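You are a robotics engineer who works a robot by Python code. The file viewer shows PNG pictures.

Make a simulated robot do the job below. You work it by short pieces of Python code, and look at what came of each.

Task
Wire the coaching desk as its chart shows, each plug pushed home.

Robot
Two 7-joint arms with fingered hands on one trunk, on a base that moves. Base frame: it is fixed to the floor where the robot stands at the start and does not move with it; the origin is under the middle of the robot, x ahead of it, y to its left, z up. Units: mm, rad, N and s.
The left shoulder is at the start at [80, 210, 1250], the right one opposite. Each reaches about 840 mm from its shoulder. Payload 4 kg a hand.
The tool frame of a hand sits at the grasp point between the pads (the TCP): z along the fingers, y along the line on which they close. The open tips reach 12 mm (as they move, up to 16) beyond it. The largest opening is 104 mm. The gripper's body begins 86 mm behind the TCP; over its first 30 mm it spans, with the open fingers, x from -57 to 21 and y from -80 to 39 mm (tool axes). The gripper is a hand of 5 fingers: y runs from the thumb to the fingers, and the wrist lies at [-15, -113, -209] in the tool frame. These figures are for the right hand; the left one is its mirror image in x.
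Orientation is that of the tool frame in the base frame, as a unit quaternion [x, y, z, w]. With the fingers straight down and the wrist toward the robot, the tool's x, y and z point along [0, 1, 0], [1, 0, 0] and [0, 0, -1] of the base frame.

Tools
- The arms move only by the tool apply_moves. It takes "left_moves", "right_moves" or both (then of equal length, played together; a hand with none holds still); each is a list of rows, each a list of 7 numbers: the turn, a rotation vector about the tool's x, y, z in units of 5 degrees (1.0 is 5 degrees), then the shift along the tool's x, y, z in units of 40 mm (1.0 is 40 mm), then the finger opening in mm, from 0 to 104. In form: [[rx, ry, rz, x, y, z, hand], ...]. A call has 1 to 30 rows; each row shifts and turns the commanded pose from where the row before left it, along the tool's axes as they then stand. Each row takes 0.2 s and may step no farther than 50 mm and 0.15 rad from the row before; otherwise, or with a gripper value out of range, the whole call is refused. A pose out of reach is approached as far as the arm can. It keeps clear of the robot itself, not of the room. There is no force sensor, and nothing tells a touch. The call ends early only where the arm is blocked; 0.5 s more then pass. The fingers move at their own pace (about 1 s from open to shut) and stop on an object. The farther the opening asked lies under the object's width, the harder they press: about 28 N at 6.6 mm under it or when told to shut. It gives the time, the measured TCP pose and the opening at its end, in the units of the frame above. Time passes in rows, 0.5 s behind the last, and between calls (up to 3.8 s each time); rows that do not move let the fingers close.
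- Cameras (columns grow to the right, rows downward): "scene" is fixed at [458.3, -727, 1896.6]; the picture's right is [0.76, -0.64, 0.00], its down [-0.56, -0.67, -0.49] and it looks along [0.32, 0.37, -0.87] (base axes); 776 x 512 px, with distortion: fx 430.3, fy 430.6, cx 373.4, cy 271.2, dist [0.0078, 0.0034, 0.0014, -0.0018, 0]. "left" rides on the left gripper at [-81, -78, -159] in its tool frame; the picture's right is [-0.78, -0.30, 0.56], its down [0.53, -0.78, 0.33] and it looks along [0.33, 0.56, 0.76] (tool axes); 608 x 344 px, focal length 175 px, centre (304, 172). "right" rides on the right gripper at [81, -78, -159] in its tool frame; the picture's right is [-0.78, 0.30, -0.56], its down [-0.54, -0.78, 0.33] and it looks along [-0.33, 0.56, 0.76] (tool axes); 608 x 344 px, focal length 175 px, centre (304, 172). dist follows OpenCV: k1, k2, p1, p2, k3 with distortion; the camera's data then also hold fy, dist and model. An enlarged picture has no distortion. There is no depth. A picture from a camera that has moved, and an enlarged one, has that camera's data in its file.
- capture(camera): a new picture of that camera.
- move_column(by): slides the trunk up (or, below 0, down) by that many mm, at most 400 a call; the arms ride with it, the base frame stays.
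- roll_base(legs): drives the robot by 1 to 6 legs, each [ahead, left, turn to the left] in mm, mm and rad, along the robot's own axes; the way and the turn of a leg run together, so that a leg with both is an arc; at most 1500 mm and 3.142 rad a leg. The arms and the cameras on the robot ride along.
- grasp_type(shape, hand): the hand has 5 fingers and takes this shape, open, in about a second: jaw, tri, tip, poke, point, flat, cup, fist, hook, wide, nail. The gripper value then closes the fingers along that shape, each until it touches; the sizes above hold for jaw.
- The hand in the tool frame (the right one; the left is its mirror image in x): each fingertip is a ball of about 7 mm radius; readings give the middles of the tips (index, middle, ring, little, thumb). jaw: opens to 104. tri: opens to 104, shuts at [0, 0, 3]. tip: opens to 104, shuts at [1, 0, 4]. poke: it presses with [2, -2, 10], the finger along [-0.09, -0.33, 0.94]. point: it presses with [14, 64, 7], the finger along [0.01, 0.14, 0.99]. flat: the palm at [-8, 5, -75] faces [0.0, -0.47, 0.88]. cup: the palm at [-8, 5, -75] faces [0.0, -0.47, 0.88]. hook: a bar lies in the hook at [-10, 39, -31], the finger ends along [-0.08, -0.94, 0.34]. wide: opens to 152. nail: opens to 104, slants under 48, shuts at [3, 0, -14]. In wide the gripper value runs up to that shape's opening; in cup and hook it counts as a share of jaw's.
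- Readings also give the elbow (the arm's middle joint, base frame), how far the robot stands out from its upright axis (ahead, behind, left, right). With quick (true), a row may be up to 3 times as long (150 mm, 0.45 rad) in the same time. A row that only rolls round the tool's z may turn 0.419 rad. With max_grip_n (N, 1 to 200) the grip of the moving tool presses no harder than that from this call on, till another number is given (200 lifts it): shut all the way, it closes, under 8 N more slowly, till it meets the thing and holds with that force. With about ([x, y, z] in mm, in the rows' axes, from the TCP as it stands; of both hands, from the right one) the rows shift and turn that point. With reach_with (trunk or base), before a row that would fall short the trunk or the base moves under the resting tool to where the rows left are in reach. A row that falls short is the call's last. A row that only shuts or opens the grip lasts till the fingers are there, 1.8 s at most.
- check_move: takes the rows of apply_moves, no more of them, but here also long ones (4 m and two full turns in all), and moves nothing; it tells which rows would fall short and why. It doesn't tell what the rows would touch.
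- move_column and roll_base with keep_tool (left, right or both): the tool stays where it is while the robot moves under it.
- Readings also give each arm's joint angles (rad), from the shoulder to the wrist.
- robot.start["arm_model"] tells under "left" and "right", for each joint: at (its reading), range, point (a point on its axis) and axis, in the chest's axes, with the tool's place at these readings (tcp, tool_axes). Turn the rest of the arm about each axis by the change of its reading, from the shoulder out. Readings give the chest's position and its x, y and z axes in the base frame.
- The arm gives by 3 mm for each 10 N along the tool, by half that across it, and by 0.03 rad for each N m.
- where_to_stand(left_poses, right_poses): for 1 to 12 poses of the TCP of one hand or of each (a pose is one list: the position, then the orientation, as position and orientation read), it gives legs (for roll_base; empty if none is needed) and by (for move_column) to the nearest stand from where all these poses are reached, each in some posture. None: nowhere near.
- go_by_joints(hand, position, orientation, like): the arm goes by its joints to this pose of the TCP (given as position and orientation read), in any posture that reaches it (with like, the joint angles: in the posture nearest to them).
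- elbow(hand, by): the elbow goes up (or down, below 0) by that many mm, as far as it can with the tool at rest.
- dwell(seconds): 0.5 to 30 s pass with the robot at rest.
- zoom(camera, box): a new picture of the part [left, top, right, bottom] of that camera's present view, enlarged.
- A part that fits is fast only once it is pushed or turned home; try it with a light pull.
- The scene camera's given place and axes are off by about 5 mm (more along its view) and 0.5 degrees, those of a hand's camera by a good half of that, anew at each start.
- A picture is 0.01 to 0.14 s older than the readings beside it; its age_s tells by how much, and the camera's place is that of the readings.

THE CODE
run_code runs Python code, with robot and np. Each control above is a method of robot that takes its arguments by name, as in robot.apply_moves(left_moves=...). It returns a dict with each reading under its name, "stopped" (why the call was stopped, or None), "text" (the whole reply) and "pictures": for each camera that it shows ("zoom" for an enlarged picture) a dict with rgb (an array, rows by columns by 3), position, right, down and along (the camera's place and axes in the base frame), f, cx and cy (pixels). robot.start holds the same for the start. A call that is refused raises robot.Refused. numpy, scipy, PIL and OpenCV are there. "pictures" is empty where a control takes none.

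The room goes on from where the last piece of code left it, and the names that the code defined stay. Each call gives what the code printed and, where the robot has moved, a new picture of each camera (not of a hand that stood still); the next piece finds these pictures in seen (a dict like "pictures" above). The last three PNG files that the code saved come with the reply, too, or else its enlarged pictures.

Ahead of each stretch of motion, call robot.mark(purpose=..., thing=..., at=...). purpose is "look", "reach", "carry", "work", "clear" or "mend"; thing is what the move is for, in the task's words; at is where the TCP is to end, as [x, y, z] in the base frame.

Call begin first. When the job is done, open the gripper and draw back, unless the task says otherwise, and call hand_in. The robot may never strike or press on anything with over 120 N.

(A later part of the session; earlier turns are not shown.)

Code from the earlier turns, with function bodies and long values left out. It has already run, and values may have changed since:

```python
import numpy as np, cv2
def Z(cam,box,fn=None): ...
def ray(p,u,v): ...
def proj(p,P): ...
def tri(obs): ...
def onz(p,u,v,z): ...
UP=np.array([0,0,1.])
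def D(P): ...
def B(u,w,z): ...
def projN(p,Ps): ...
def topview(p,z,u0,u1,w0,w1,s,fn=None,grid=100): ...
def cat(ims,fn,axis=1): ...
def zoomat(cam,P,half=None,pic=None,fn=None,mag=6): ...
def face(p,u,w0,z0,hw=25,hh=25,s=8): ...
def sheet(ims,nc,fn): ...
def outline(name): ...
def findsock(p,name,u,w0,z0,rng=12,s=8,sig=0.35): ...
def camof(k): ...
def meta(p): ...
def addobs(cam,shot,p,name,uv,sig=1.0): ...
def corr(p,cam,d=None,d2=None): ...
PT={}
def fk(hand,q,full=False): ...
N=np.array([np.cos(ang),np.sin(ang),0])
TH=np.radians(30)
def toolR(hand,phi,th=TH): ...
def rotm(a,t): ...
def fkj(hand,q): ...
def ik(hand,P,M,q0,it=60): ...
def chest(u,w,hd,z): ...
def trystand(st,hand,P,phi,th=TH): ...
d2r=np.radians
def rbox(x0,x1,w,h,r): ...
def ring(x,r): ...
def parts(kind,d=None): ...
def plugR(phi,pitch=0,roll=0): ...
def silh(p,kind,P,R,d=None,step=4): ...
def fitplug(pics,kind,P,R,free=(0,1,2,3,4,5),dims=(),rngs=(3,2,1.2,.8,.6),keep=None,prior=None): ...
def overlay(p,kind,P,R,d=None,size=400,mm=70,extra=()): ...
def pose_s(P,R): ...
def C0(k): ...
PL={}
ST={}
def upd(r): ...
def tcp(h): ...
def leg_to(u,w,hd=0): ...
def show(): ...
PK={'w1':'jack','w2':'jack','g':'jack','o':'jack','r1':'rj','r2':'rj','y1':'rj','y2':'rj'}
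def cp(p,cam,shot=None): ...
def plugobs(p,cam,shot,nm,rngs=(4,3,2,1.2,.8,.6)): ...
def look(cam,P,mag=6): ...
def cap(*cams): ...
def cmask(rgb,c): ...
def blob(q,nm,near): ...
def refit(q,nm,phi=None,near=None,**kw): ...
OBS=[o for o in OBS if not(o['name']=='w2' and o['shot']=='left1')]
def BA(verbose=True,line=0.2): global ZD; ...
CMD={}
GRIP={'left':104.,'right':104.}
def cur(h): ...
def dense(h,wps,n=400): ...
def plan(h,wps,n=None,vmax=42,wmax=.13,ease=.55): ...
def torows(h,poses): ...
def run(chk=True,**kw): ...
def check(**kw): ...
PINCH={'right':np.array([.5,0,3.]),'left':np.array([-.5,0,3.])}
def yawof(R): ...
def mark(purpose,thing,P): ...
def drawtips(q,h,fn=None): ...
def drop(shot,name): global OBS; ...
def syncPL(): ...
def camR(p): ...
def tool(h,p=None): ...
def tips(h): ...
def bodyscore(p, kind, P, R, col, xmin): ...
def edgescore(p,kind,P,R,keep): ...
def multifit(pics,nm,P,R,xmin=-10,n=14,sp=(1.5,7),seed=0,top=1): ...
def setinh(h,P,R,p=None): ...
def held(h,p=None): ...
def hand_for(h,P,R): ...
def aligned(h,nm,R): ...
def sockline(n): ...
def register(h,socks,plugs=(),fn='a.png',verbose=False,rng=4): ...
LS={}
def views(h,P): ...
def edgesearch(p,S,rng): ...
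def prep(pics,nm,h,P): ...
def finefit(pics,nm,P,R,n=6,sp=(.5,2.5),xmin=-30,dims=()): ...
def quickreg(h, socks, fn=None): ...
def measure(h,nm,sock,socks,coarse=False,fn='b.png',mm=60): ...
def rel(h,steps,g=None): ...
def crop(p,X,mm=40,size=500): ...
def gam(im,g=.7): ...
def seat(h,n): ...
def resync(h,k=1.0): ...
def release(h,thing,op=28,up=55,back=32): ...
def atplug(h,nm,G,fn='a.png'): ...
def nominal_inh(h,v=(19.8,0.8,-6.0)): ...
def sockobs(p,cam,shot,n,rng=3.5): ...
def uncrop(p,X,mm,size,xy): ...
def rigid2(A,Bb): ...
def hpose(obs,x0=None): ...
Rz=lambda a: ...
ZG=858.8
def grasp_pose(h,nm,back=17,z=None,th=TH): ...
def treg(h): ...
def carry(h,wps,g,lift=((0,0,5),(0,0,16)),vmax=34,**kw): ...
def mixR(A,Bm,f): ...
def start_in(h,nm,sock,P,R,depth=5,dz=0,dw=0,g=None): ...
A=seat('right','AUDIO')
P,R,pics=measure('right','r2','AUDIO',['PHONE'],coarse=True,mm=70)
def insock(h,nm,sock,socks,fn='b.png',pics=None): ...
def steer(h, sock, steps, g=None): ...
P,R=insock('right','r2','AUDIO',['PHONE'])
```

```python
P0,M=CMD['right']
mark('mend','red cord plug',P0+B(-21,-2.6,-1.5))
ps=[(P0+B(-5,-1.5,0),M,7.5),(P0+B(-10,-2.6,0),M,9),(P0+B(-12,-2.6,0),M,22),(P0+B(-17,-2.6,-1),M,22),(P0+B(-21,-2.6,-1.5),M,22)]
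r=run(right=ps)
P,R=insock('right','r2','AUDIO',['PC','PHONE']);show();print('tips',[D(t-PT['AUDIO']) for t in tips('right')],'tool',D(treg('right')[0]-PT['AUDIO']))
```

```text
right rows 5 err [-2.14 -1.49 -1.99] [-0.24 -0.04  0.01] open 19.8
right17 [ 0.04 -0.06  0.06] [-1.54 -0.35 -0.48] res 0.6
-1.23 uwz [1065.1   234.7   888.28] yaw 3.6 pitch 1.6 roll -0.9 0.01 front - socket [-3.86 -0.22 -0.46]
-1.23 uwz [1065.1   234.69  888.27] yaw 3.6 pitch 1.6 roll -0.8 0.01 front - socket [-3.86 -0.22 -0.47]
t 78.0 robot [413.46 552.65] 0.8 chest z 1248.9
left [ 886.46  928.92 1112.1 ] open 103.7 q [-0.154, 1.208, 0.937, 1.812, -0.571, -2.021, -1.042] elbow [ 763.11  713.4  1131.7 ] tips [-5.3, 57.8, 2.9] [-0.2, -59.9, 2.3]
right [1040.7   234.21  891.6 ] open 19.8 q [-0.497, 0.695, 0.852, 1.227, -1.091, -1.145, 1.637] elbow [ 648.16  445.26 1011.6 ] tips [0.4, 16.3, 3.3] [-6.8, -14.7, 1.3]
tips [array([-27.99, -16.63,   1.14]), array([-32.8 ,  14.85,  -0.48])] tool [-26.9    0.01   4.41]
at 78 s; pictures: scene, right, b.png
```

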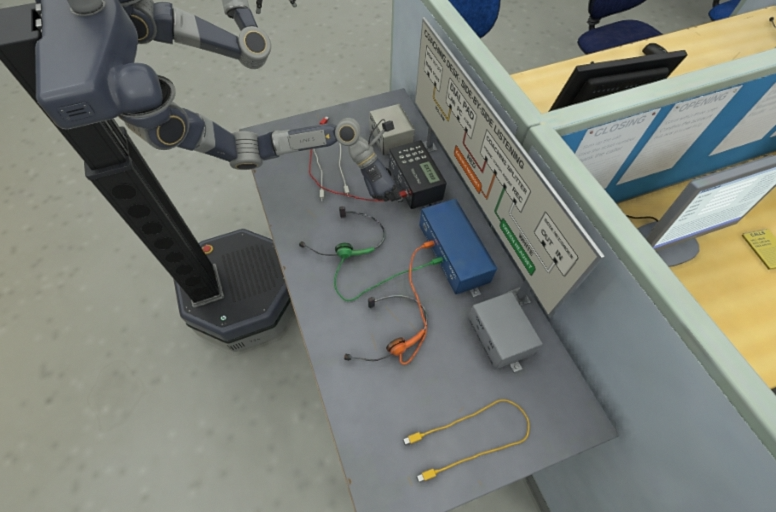

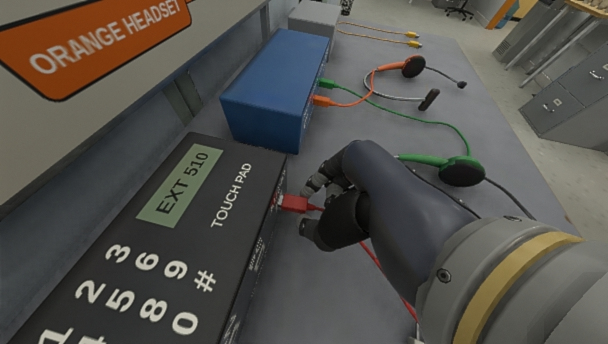

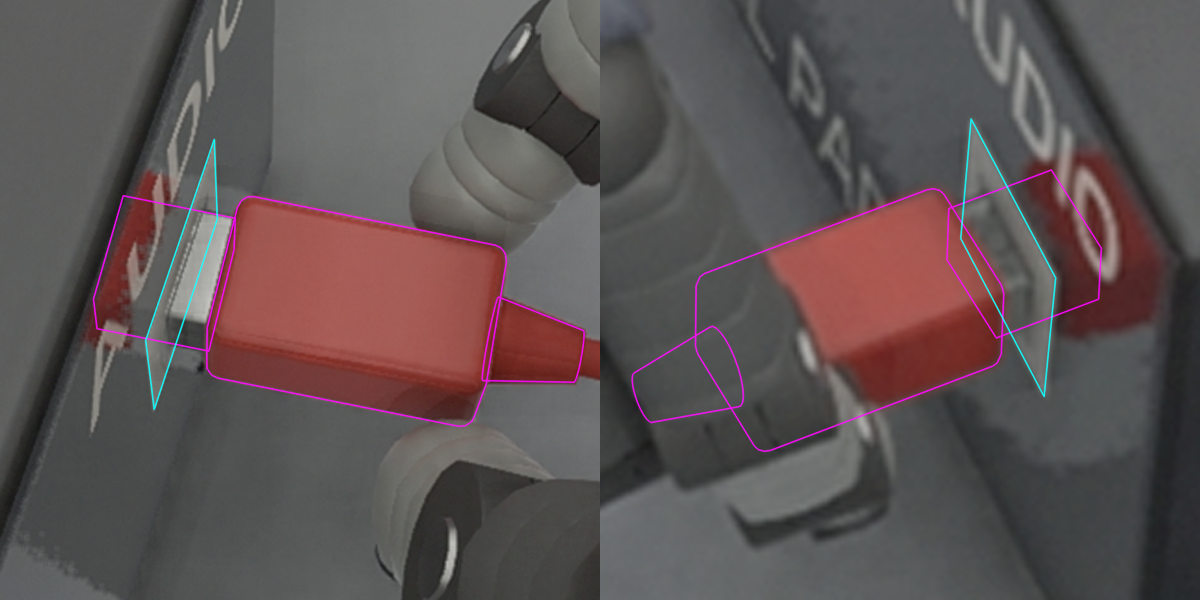

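```python
P0,M=CMD['right']
r=run(right=[(P0+B(1.5,0,-.5),M,33)]);show();cap('right')
drawtips(cp(look('right',PT['AUDIO']-18*N),'right'),'right','a.png');
```

```text
right rows 1 err [-2.37 -1.77 -1.19] [-0.11  0.09 -0.08] open 31.7
t 78.7 robot [413.37 552.61] 0.8 chest z 1248.9
left [ 886.81  928.83 1111.9 ] open 103.7 q [-0.154, 1.208, 0.937, 1.812, -0.571, -2.021, -1.042] elbow [ 762.47  713.7  1131.3 ] tips [-5.3, 57.8, 2.9] [-0.2, -59.9, 2.3]
right [1041.97  233.93  891.9 ] open 31.7 q [-0.494, 0.696, 0.85, 1.22, -1.093, -1.141, 1.639] elbow [ 649.94  445.92 1009.6 ] tips [-0.2, 23.6, 4.3] [-2.6, -24.1, 2.5]
at 79 s; pictures: scene, right, a.png
```

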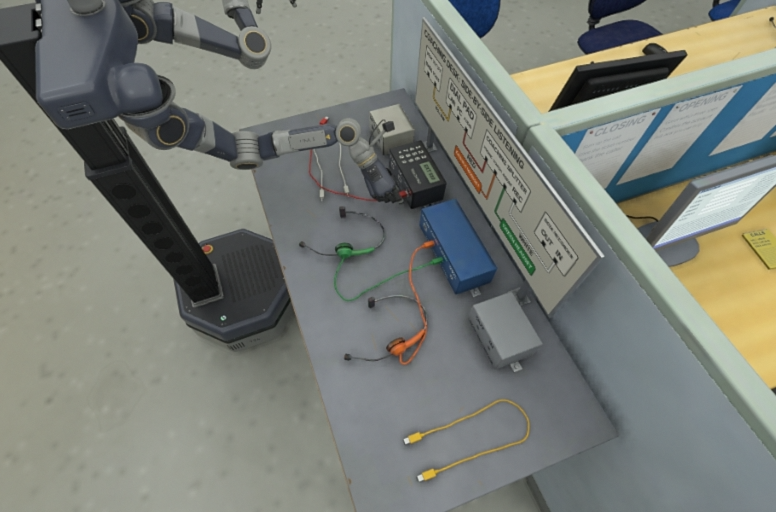

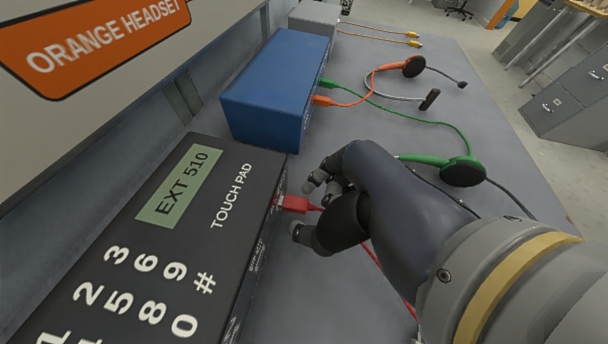

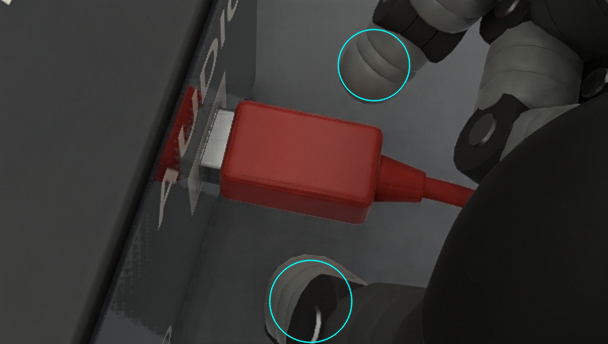

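```python
r=run(right=[steer('right','AUDIO',[(0,0,-.5,-2)],22)[0],steer('right','AUDIO',[(0,0,-.8,-4)],15)[0],steer('right','AUDIO',[(0,0,-.8,-4)],6)[0]])
print(ST['right_fingertips'][0],ST['right_fingertips'][4])
mark('work','red cord plug',CMD['right'][0]+4*N)
r=run(right=steer('right','AUDIO',[(2,1.2,0,0),(4.5,2.2,-.3,0),(7,2.9,-.5,0),(9.5,3.4,-.6,0),(11,3.6,-.6,0)]))
P,R=insock('right','r2','AUDIO',['PC','PHONE']);show()
```

```text
right rows 3 err [-2.68 -1.14 -2.09] [-0.23  0.08 -0.14] open 13.9
[1.3, 12.6, 3.3] [0.2, -12.2, 2.7]
right rows 5 err [-9.62 -5.06 -0.79] [-0.11  0.65 -0.81] open 13.7
right18 [0.04 0.03 0.06] [-0.01 -0.45  0.01] res 0.5
-0.74 uwz [1065.45  234.92  888.29] yaw 1.3 pitch 2.4 roll -1.5 0.02 front - socket [-3.52 -0.   -0.45]
-0.74 uwz [1065.44  234.92  888.29] yaw 1.3 pitch 2.5 roll -1.5 0.03 front - socket [-3.52  0.   -0.45]
t 82.2 robot [413.27 552.58] 0.8 chest z 1248.4
left [ 885.43  928.54 1111.3 ] open 103.7 q [-0.154, 1.208, 0.939, 1.806, -0.571, -2.016, -1.038] elbow [ 764.    711.28 1132.8 ] tips [-5.3, 57.8, 2.9] [-0.2, -59.9, 2.3]
right [1045.72  234.45  890.9 ] open 13.7 q [-0.468, 0.75, 0.829, 1.121, -1.18, -1.187, 1.759] elbow [ 663.2   445.77 1019.6 ] tips [1.3, 13.1, 2.3] [-2.9, -10.8, 1.0]
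at 82 s; pictures: scene, right, b.png
```

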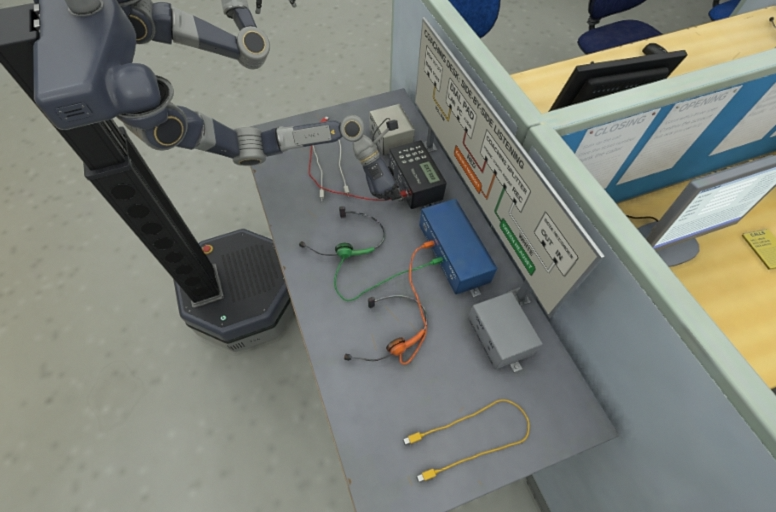

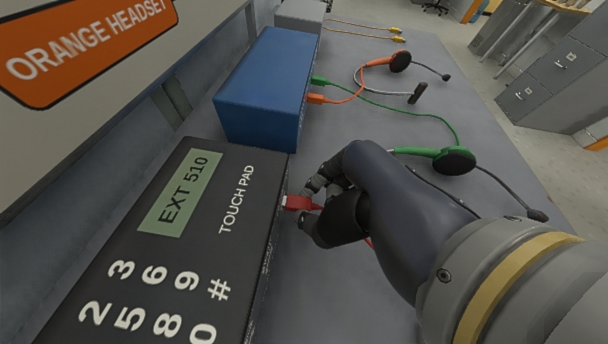

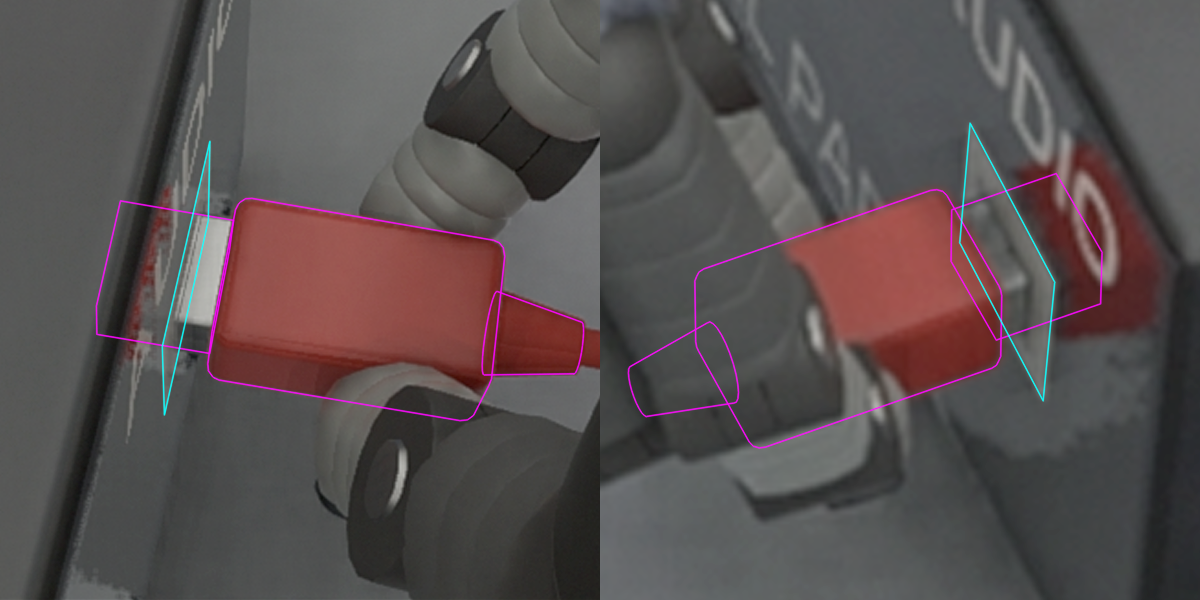

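```python
r=run(right=steer('right','AUDIO',[(1,-.6,.5,0),(2,-1,.8,0),(3,-1,.8,0)]))
P,R=insock('right','r2','AUDIO',['PC','PHONE']);show()
```

```text
right rows 3 err [-10.02  -4.49  -0.49] [-0.15  0.76 -0.71] open 13.6
right19 [0.01 0.03 0.09] [-0.21 -0.1  -0.32] res 0.7
-0.72 uwz [1068.19  234.9   888.32] yaw 1.9 pitch 2.7 roll -0.3 0.03 front - socket [-0.77 -0.02 -0.42]
-0.72 uwz [1068.18  234.91  888.32] yaw 1.8 pitch 2.3 roll -0.3 0.03 front - socket [-0.78 -0.01 -0.42]
t 83.2 robot [413.37 552.61] 0.8 chest z 1248.4
left [ 885.35  929.04 1111.3 ] open 103.7 q [-0.154, 1.208, 0.939, 1.806, -0.571, -2.016, -1.038] elbow [ 764.    711.28 1132.8 ] tips [-5.3, 57.8, 2.9] [-0.2, -59.9, 2.3]
right [1048.33  234.02  892.  ] open 13.6 q [-0.457, 0.759, 0.826, 1.105, -1.183, -1.185, 1.758] elbow [ 667.18  444.77 1021.1 ] tips [1.3, 13.1, 2.3] [-2.9, -10.8, 1.0]
at 83 s; pictures: scene, b.png
```

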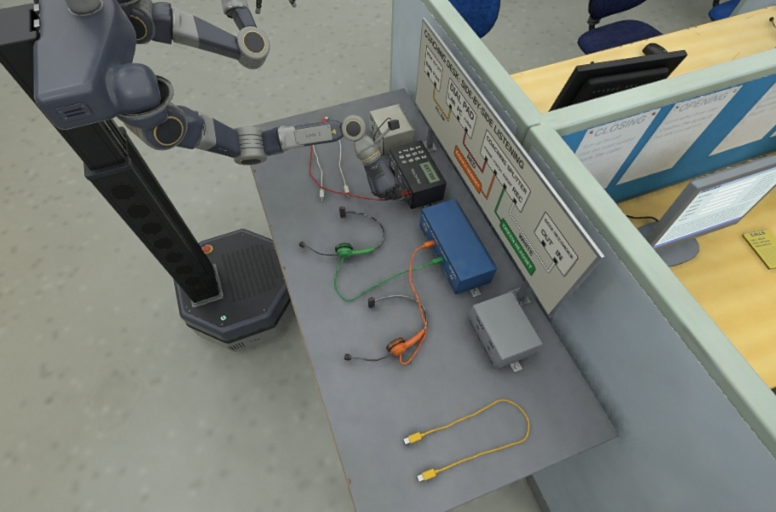

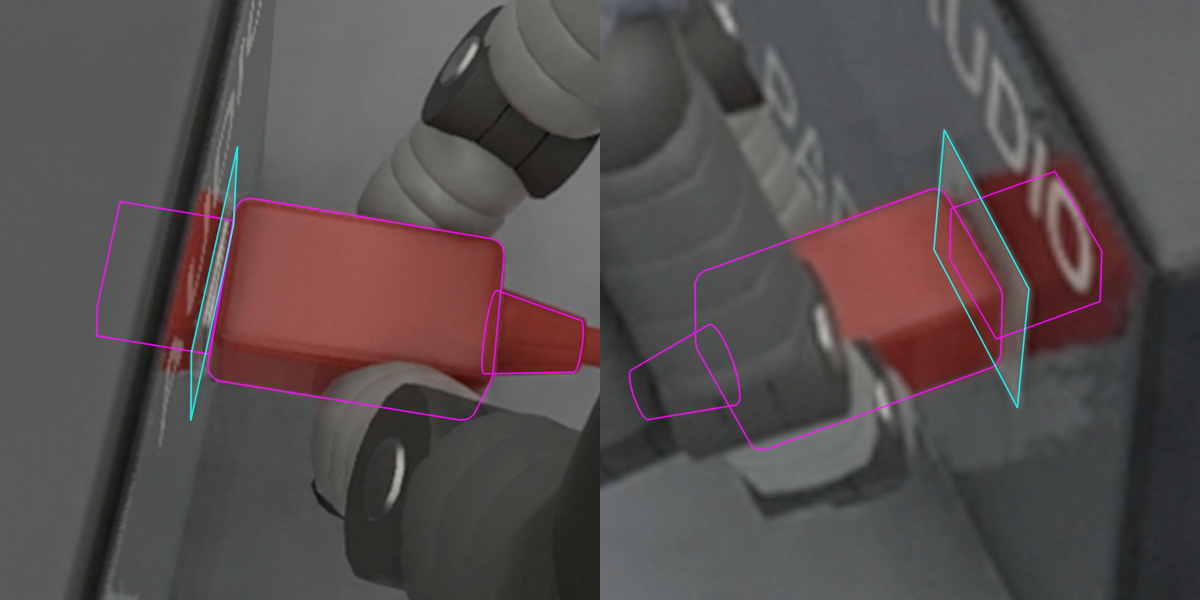

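```python
r=run(right=steer('right','AUDIO',[(1.5,0,.2,0),(3,0,.3,0)]))
P,R=insock('right','r2','AUDIO',['PC','PHONE']);show();A=seat('right','AUDIO');sheet(A,2,'a.png')
```

```text
right rows 2 err [-8.33 -3.63 -0.89] [-0.13  0.87 -0.83] open 13.5
right20 [-0.06 -0.02  0.03] [-0.4   0.94 -1.51] res 0.6
-0.65 uwz [1068.34  234.85  888.48] yaw 1.3 pitch 1.2 roll -0.3 0.04 front - socket [-0.62 -0.07 -0.26]
-0.65 uwz [1068.34  234.88  888.54] yaw 1.6 pitch 1.7 roll -0.3 0.05 front - socket [-0.62 -0.04 -0.2 ]
t 84.0 robot [413.37 552.61] 0.8 chest z 1248.4
left [ 885.72  929.18 1111.2 ] open 103.7 q [-0.154, 1.208, 0.939, 1.805, -0.571, -2.016, -1.038] elbow [ 764.    711.28 1132.8 ] tips [-5.3, 57.8, 2.9] [-0.2, -59.9, 2.3]
right [1053.01  234.88  891.9 ] open 13.5 q [-0.449, 0.771, 0.82, 1.089, -1.19, -1.185, 1.763] elbow [ 668.08  447.55 1022.5 ] tips [1.3, 13.1, 2.3] [-5.8, -10.4, 1.9]
at 84 s; pictures: scene, right, b.png, a.png
```

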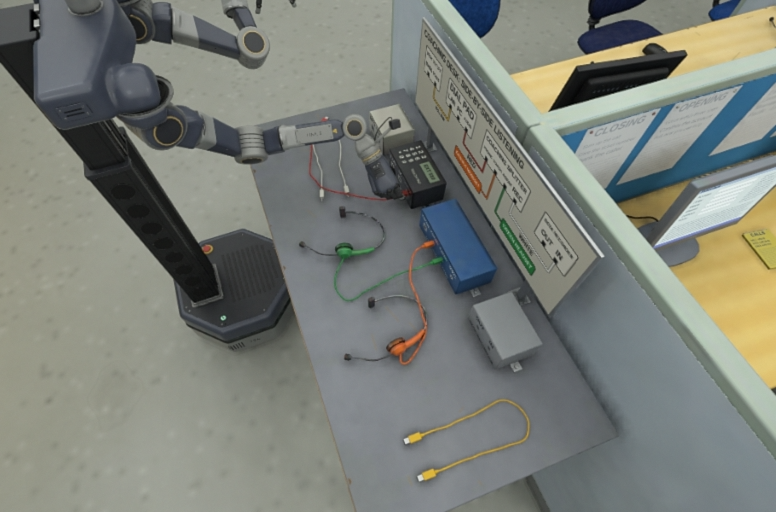

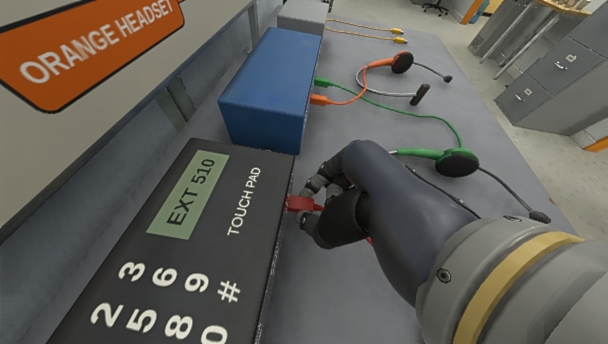

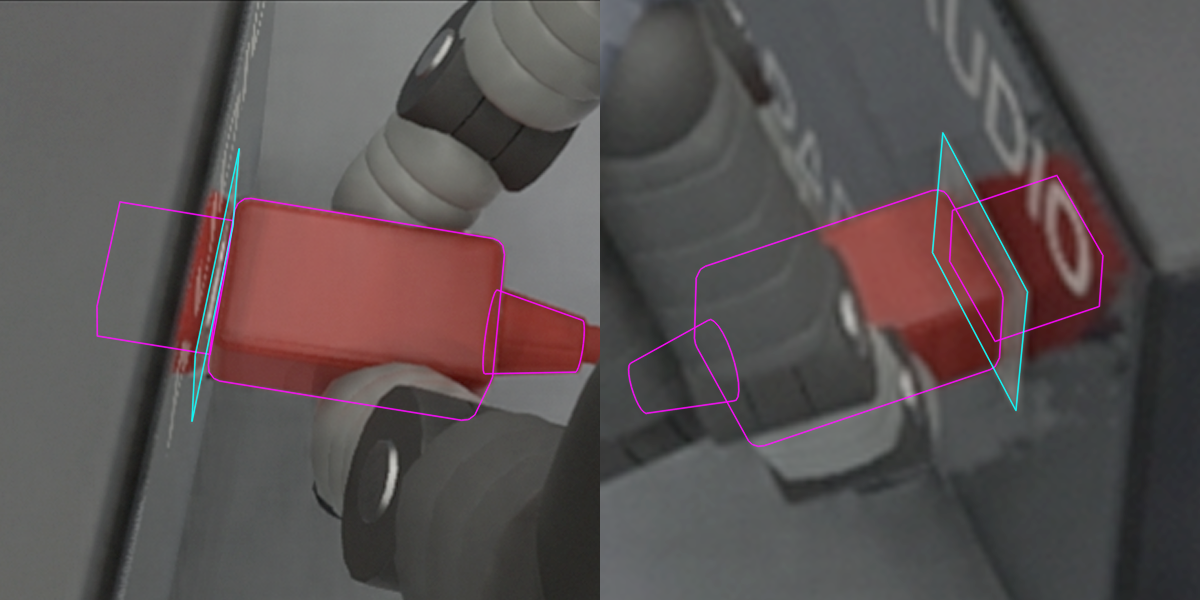

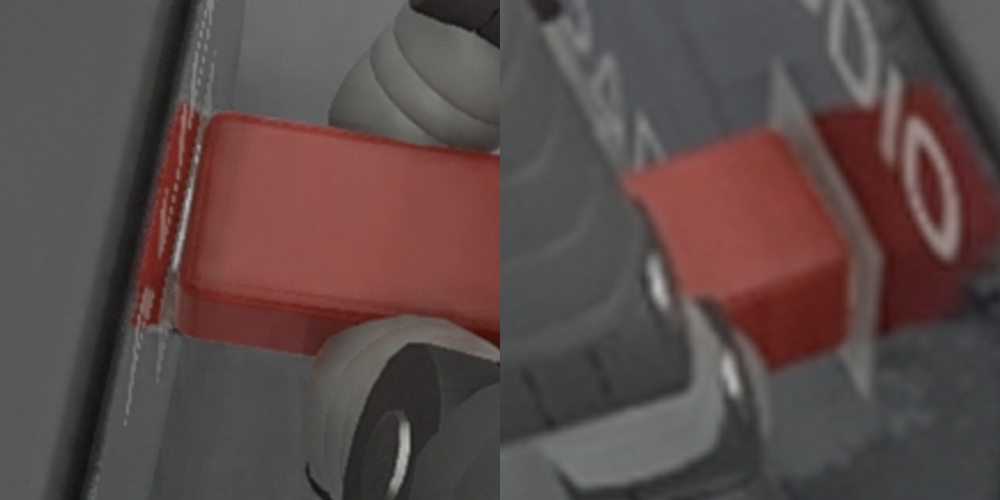

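```python
ims=[]
for nm,s in(('o','COACH'),('g','AGENT')):
    pics=prep(views('right',PT[s]-8*N),nm,None,PT[s])
    P,R,d,e=fitplug(pics,'jack',PT[s]-.4*N,plugR(0),rngs=(1.5,1.2,.8,.6),keep=lambda i,x:i==0,prior=(5,.5,.5,6,3,3))
    print(nm,pose_s(P,R),D(P-PT[s]));ims.append(gam(crop(pics[0],PT[s]-4*N,30,500)))
ims.append(gam(crop(cp(look('right',PT['AUDIO']),'right',LS['right']),PT['AUDIO']-4*N,30,500)))
sheet(ims,3,'a.png')
```

```text
o uwz [1068.12   41.45  888.87] yaw 1.1 pitch 0.2 roll 2.4 [-0.56 -0.24  0.18]
g uwz [1068.1   -16.26  888.81] yaw -0.8 pitch 0.3 roll 1.9 [-0.49  0.13  0.1 ]
at 84 s; pictures: a.png
```

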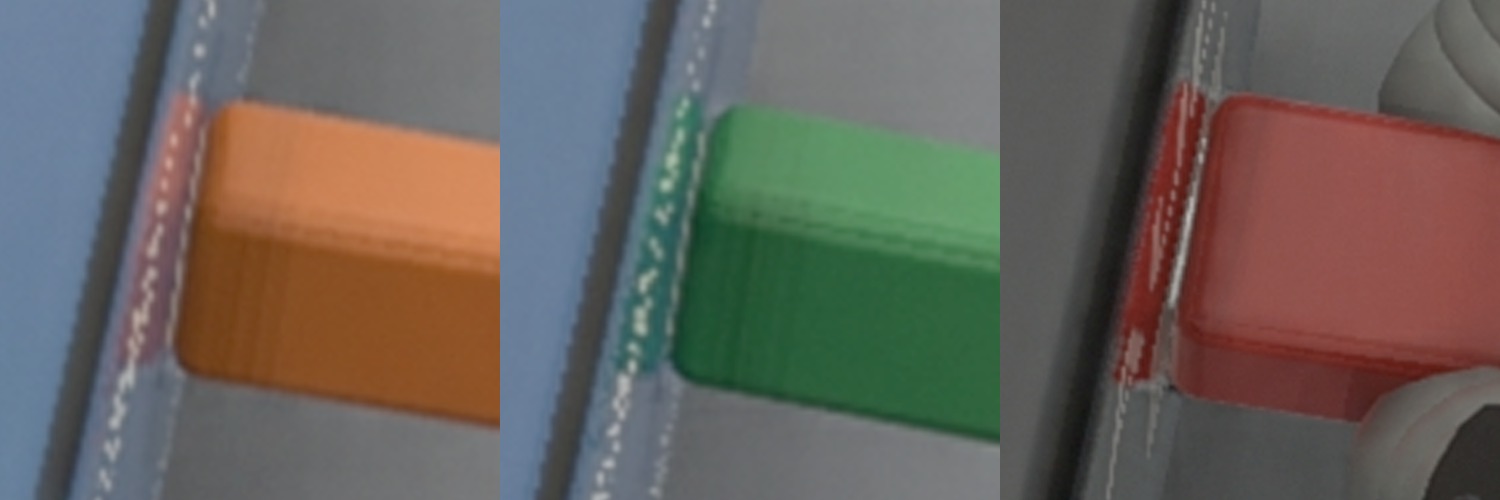

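```python
r=run(right=steer('right','AUDIO',[(-4,-1.3,0,0),(-8,-2.5,0,0),(-11,-2.7,0,0)]))
P,R=insock('right','r2','AUDIO',['PC','PHONE']);show();A=seat('right','AUDIO');sheet(A,2,'a.png')
topview(cp(look('scene',B(880,430,855),3),'scene'),853,660,1100,150,720,2,'c.png',grid=50);
```

```text
right rows 3 err [-1.7  -1.78  0.11] [-0.1   0.21 -0.22] open 13.4
right21 [-0.04 -0.01  0.03] [-0.21  0.07  0.4 ] res 0.5
-0.7 uwz [1068.35  234.83  888.65] yaw 1.4 pitch 1.2 roll -0.5 0.04 front - socket [-0.61 -0.09 -0.09]
-0.7 uwz [1068.34  234.85  888.66] yaw 1.4 pitch 1.1 roll -0.5 0.04 front - socket [-0.62 -0.07 -0.07]
t 84.9 robot [413.68 552.62] 0.9 chest z 1250.4
left [ 886.15  929.76 1111.  ] open 103.7 q [-0.154, 1.208, 0.937, 1.81, -0.571, -2.019, -1.042] elbow [ 763.76  709.59 1132.1 ] tips [-5.3, 57.8, 2.9] [-0.2, -59.9, 2.3]
right [1048.64  234.03  892.9 ] open 13.4 q [-0.468, 0.744, 0.827, 1.138, -1.164, -1.18, 1.744] elbow [ 662.67  446.64 1020.2 ] tips [1.3, 13.1, 2.3] [-3.2, -11.5, 1.5]
at 85 s; pictures: scene, b.png, a.png, c.png
```

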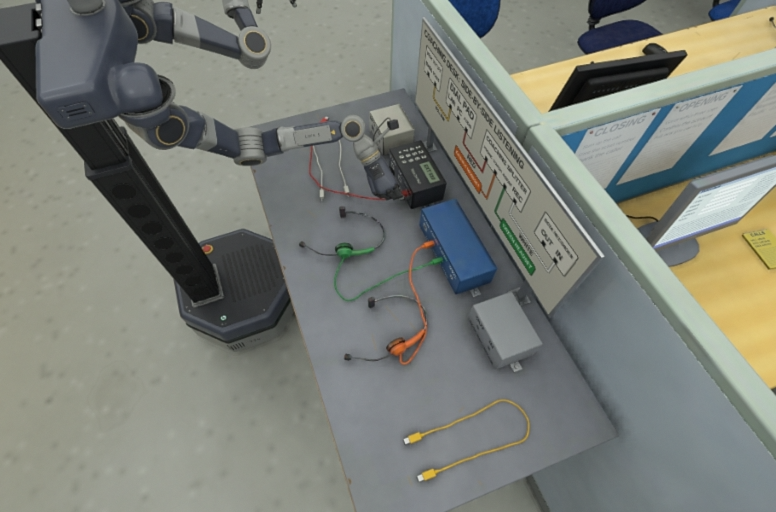

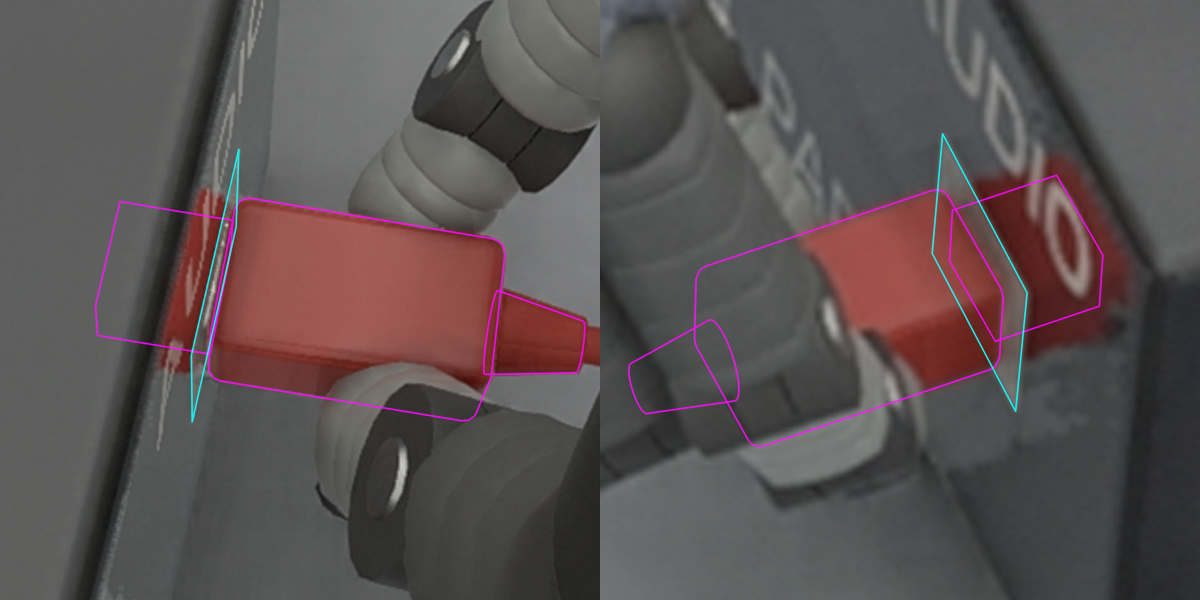

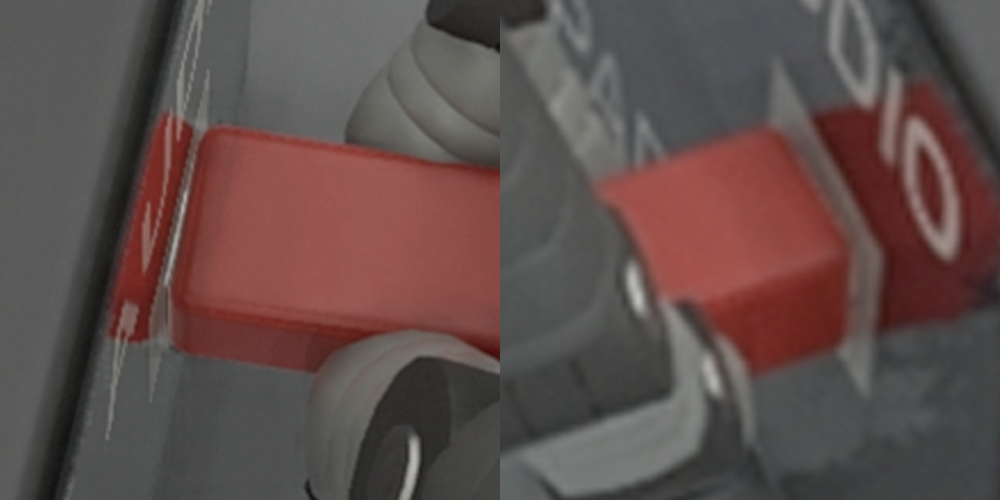

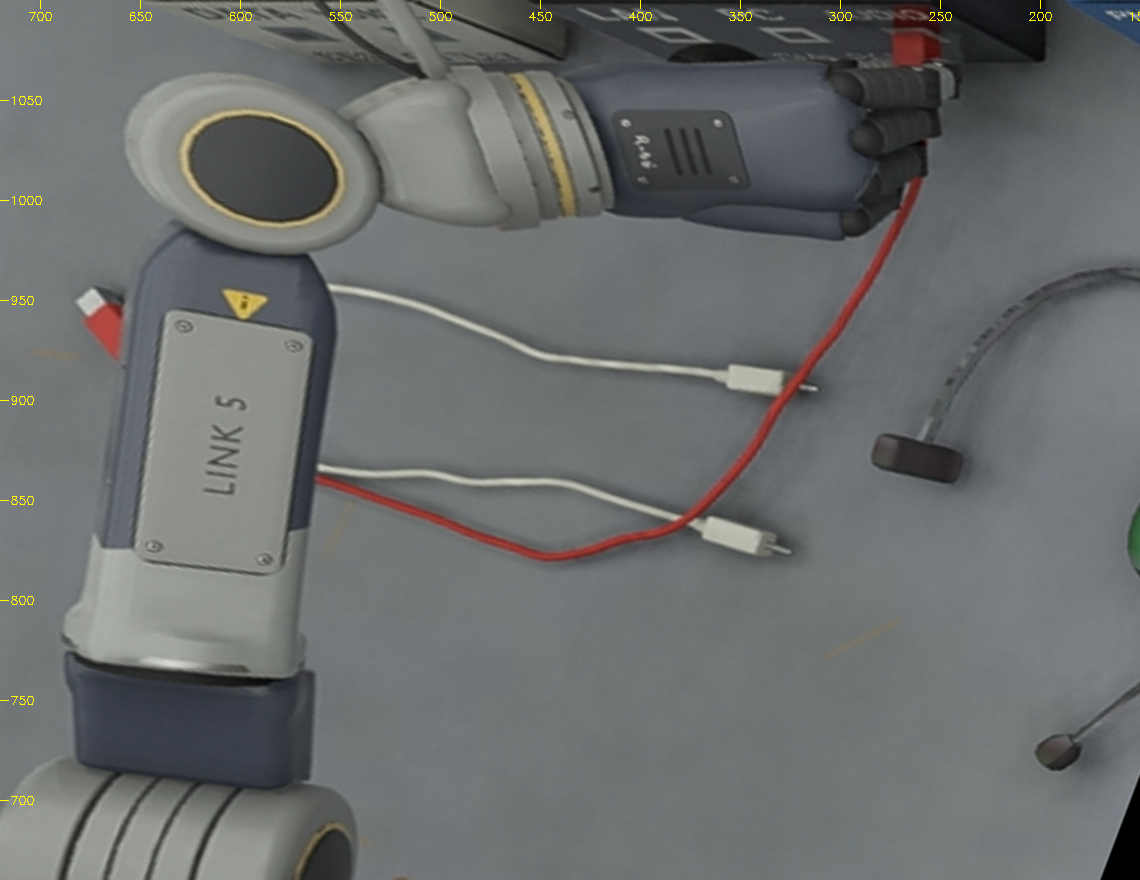

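```python
r=run(right=steer('right','AUDIO',[(-1.2,0,0,0),(-2.2,0,0,0)]))
P,R=insock('right','r2','AUDIO',['PC','PHONE']);show()
cap('left');pL=cp(look('left',B(932,655,855)),'left');pS=cp(look('scene',B(932,655,855)),'scene')
sheet([gam(crop(p,B(932,655,855),90,600)) for p in(pL,pS)],2,'a.png')
```

```text
right rows 2 err [ 0.25 -0.81 -0.19] [-0.14 -0.02  0.01] open 13.1
right22 [0.02 0.05 0.06] [ 0.08 -0.01 -0.71] res 0.6
-0.7 uwz [1068.21  234.77  888.88] yaw 1.3 pitch 0.4 roll -1.1 0.03 front - socket [-0.76 -0.15  0.14]
-0.69 uwz [1068.32  234.8   888.94] yaw 1.5 pitch 1.0 roll -1.1 0.03 front - socket [-0.64 -0.12  0.2 ]
t 85.5 robot [413.55 552.68] 0.9 chest z 1249.1
left [ 886.6  929.4 1110.9] open 103.7 q [-0.154, 1.208, 0.937, 1.812, -0.571, -2.021, -1.042] elbow [ 761.18  710.24 1133.9 ] tips [-5.3, 57.8, 2.9] [-0.2, -59.9, 2.3]
right [1048.39  235.    892.6 ] open 13.1 q [-0.475, 0.735, 0.829, 1.152, -1.157, -1.18, 1.738] elbow [ 661.88  444.43 1017.  ] tips [1.4, 11.8, 3.1] [-2.3, -10.7, 1.3]
at 85 s; pictures: scene, b.png, a.png
```

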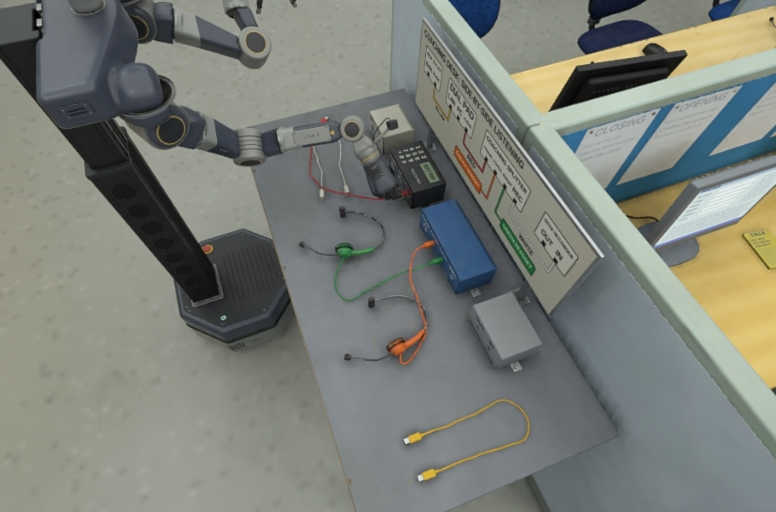

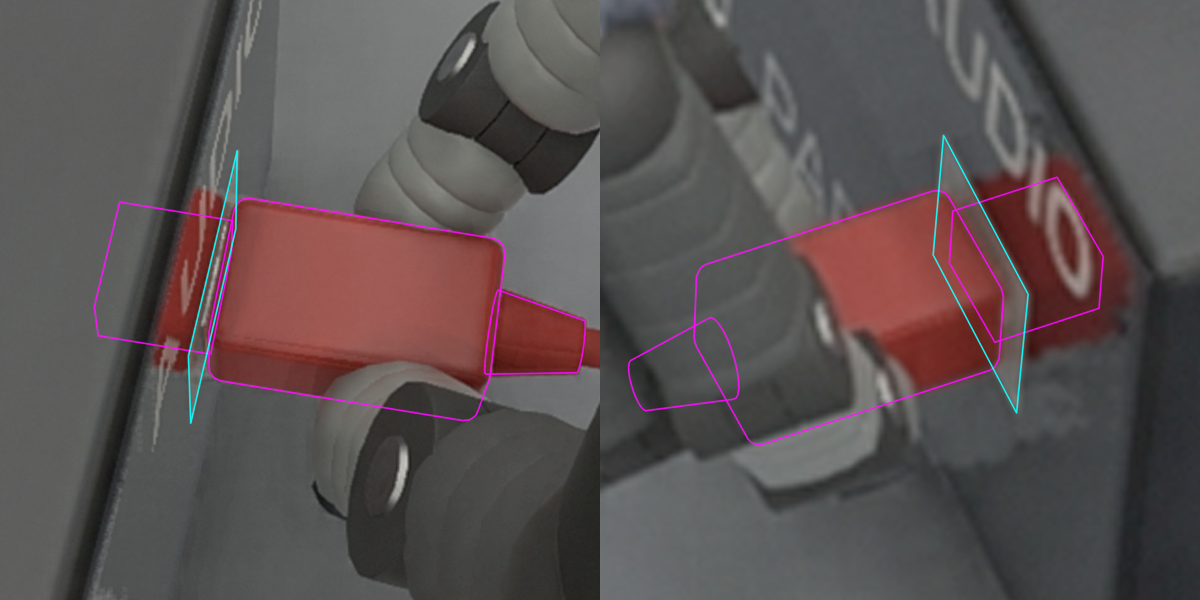

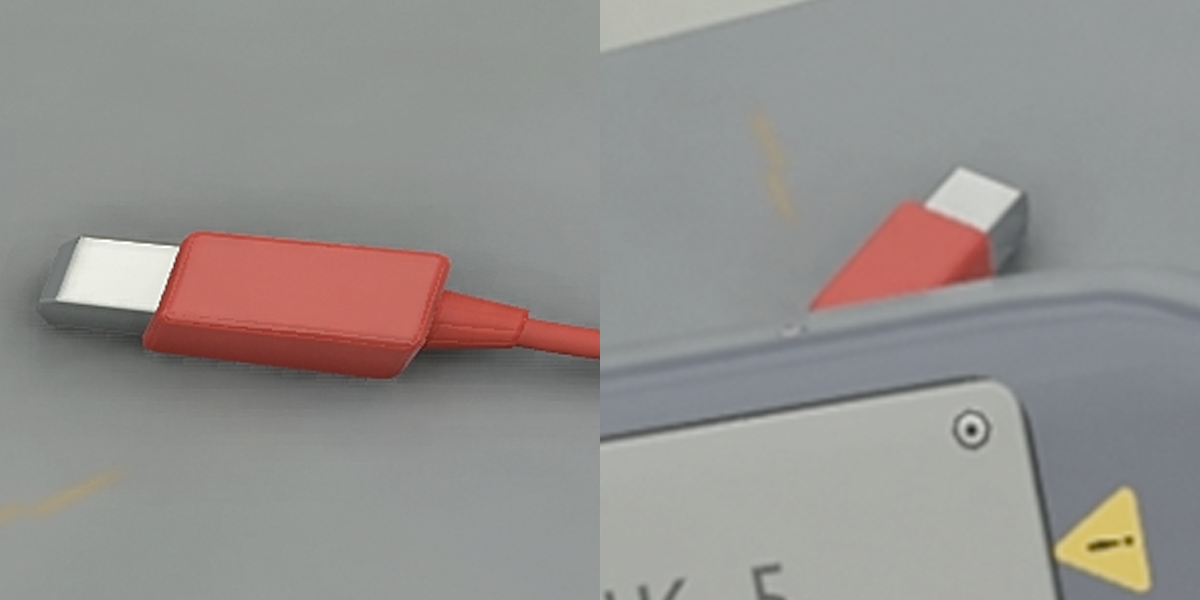

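```python
PT.pop('r2',None);OBS=[o for o in OBS if o['name']!='r2'] if False else OBS
PT['r2']=B(970,579.7,855)  # stays in the adjustment as a past landmark
PL1=fitplug([pL,pS],'rj',B(944,662,855),plugR(d2r(36)),free=(0,1,5),rngs=(3,2,1.5,1.2,.8,.6))
print(pose_s(*PL1[:2]),PL1[3])
NOW={}
NOW['r1']=PL1[:2]
sheet([gam(overlay(p,'rj',*PL1[:2],size=500)) for p in(pL,pS)],2,'a.png')
r=release('right','red cord plug',op=34,up=60,back=30);show()
resync('right',.8)
P,R=insock('right','r2','AUDIO',['PC','PHONE'])
```

```text
uwz [942.51 664.89 855.  ] yaw 40.3 pitch -0.0 roll 0.0 0.08
right rows 6 err [-2.78  0.41 -2.49] [-0.24  0.19 -0.14] open 36.2
t 88.3 robot [413.46 552.65] 0.8 chest z 1249.0
left [ 885.71  929.81 1111.  ] open 103.7 q [-0.154, 1.208, 0.939, 1.812, -0.571, -2.021, -1.042] elbow [ 763.22  709.61 1131.9 ] tips [-5.3, 57.8, 2.9] [-0.2, -59.9, 2.3]
right [1015.36  236.23  950.3 ] open 36.2 q [-0.562, 0.733, 0.852, 1.398, -1.129, -1.314, 1.569] elbow [ 651.94  461.13 1016.  ] tips [0.2, 24.1, 4.6] [-0.7, -24.9, 3.3]
right resync [-2.18  1.19 -2.74] [-0.11  0.19 -0.11]
right23 [0.08 0.05 0.07] [ 0.06 -0.79  0.13] res 0.6
-2.0 uwz [1068.36  234.9   888.65] yaw 1.2 pitch 0.9 roll -1.0 0.02 front - socket [-0.6  -0.02 -0.09]
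-2.0 uwz [1068.36  234.89  888.64] yaw 1.2 pitch 0.9 roll -1.1 0.01 front - socket [-0.6  -0.03 -0.09]
at 88 s; pictures: scene, right, a.png, b.png
```

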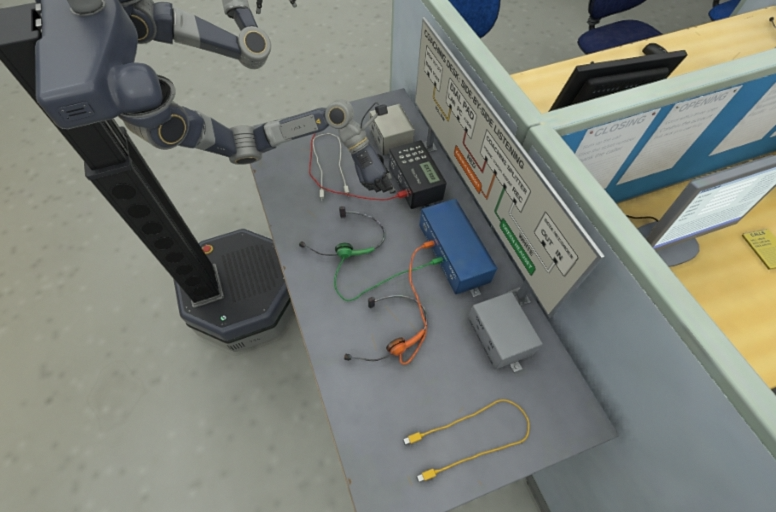

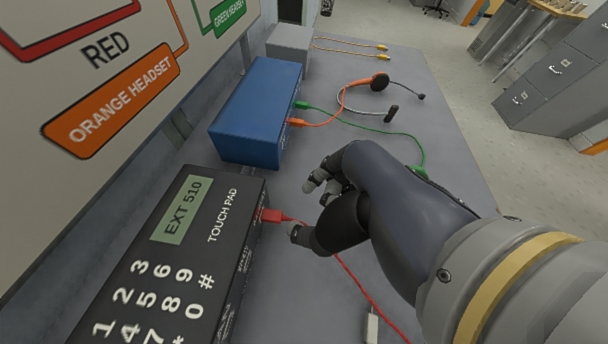

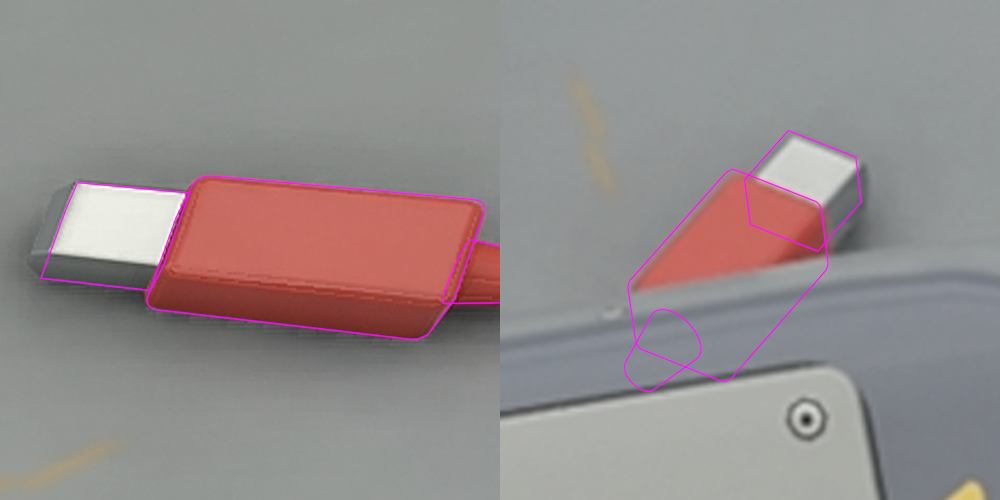

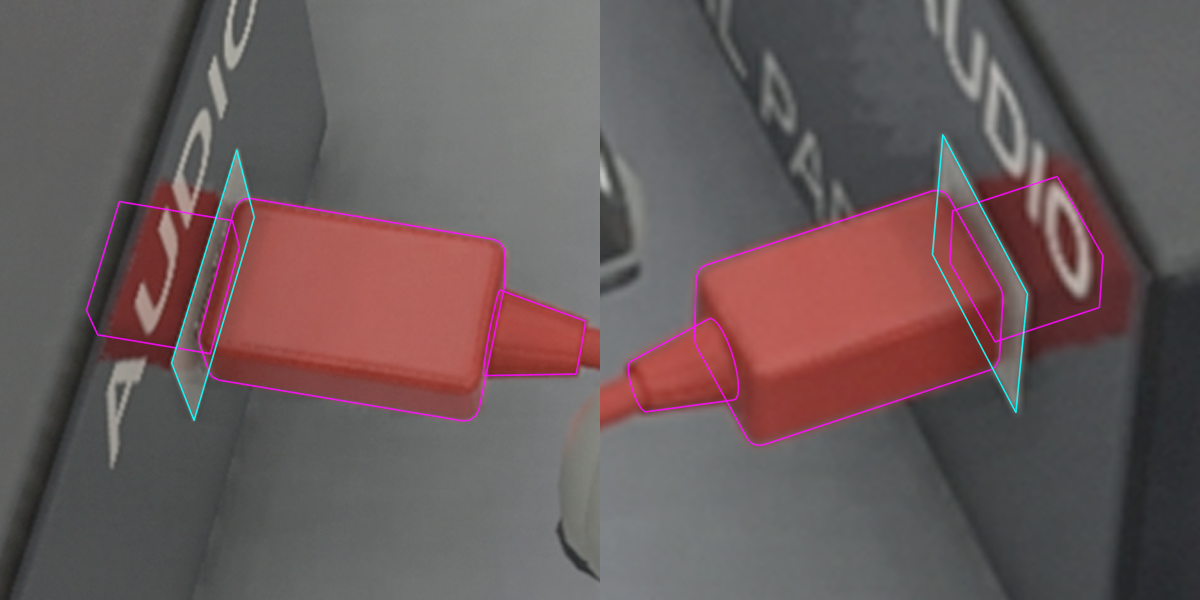

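```python
PT['r1_old']=None;PT.pop('r1_old')
PLB={k:PL.pop(k) for k in('r1',)}   # moved: no longer a landmark
def gp(h,P,R,back=20,skew=0,z=None,th=TH):
    M=toolR(h,yawof(R)+d2r(skew),th);c=P-back*R[:,0];c[2]=ZG if z is None else z
    return c-M@PINCH[h],M
def atplug2(h,nm,P,R,G,cams,fn='a.png',refit=True):
    cap(*cams);print('cam',D(tool(h)[0]-G),'tcp',D(tcp(h)[0]-G))
    c=P+R@[-14,0,0];pics=prep([cp(look(cam,c),cam) for cam in cams],nm,h,c)
    P2,R2,d,e=fitplug(pics[:1],PK[nm],P,R,free=(0,1,5),rngs=(3,2,1.2,.8,.6));print('seen from hand',pose_s(P2,R2),e,'shift',D(P2-P))
    sheet([gam(overlay(q,PK[nm],P2,R2,size=500,mm=80,extra=[[t] for t in tips(h)])) for q in pics],len(pics),fn)
    return P2,R2
Pn,Rn=B(942.5,664.4,855),plugR(d2r(40.3))
G,M=gp('right',Pn,Rn,20,-8);P0,M0=CMD['right']
ps=plan('right',[(G+B(15,-90,90),mixR(M0,M,.8),32),(G+B(0,-4,34),M,31),(G+1.5*UP,M,30)])
print(len(ps));check(right=ps)
mark('reach','red cord second plug',G)
r=run(right=ps);P2,R2=atplug2('right','r1',Pn,Rn,G,['right','left']);show()
```

```text
14
right hand would fall short: row 10, 11, 12 (row 10: the arm would meet the other arm; short by 40.0 mm and 0.052 rad; the last pose is in reach with the trunk moved by 50.0 mm; with reach_with the robot looks for a place from which the rows are in reach)
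right fingertips at the last pose, as now bent (base frame): [[1100.0, 268.0, 860.0], [1061.0, 288.0, 899.0], [1043.0, 287.0, 899.0], [1030.0, 286.0, 898.0], [1089.0, 316.0, 860.0]]
right rows 14 err [ 15.5  -95.51  87.25] [-0.03 -0.19 -8.67] open 32.3
cam [ 16.54 -96.09  90.51] tcp [ 15.5  -95.51  88.75]
seen from hand uwz [942.96 662.3  855.  ] yaw 40.2 pitch -0.0 roll 0.0 0.12 shift [ 0.46 -2.1   0.  ]
t 90.8 robot [413.46 552.65] 0.8 chest z 1249.4
left [ 885.95  930.01 1110.7 ] open 103.7 q [-0.154, 1.206, 0.939, 1.81, -0.571, -2.018, -1.042] elbow [ 763.22  709.61 1131.9 ] tips [-5.3, 57.8, 2.9] [-0.2, -59.9, 2.3]
right [941.12 554.92 949.9 ] open 32.3 q [-1.199, 0.6, 0.677, 1.499, -1.073, -1.496, 1.7] elbow [540.32 494.93 995.6 ] tips [1.0, 23.7, 4.2] [0.3, -23.5, 2.9]
at 91 s; pictures: scene, right, a.png
```

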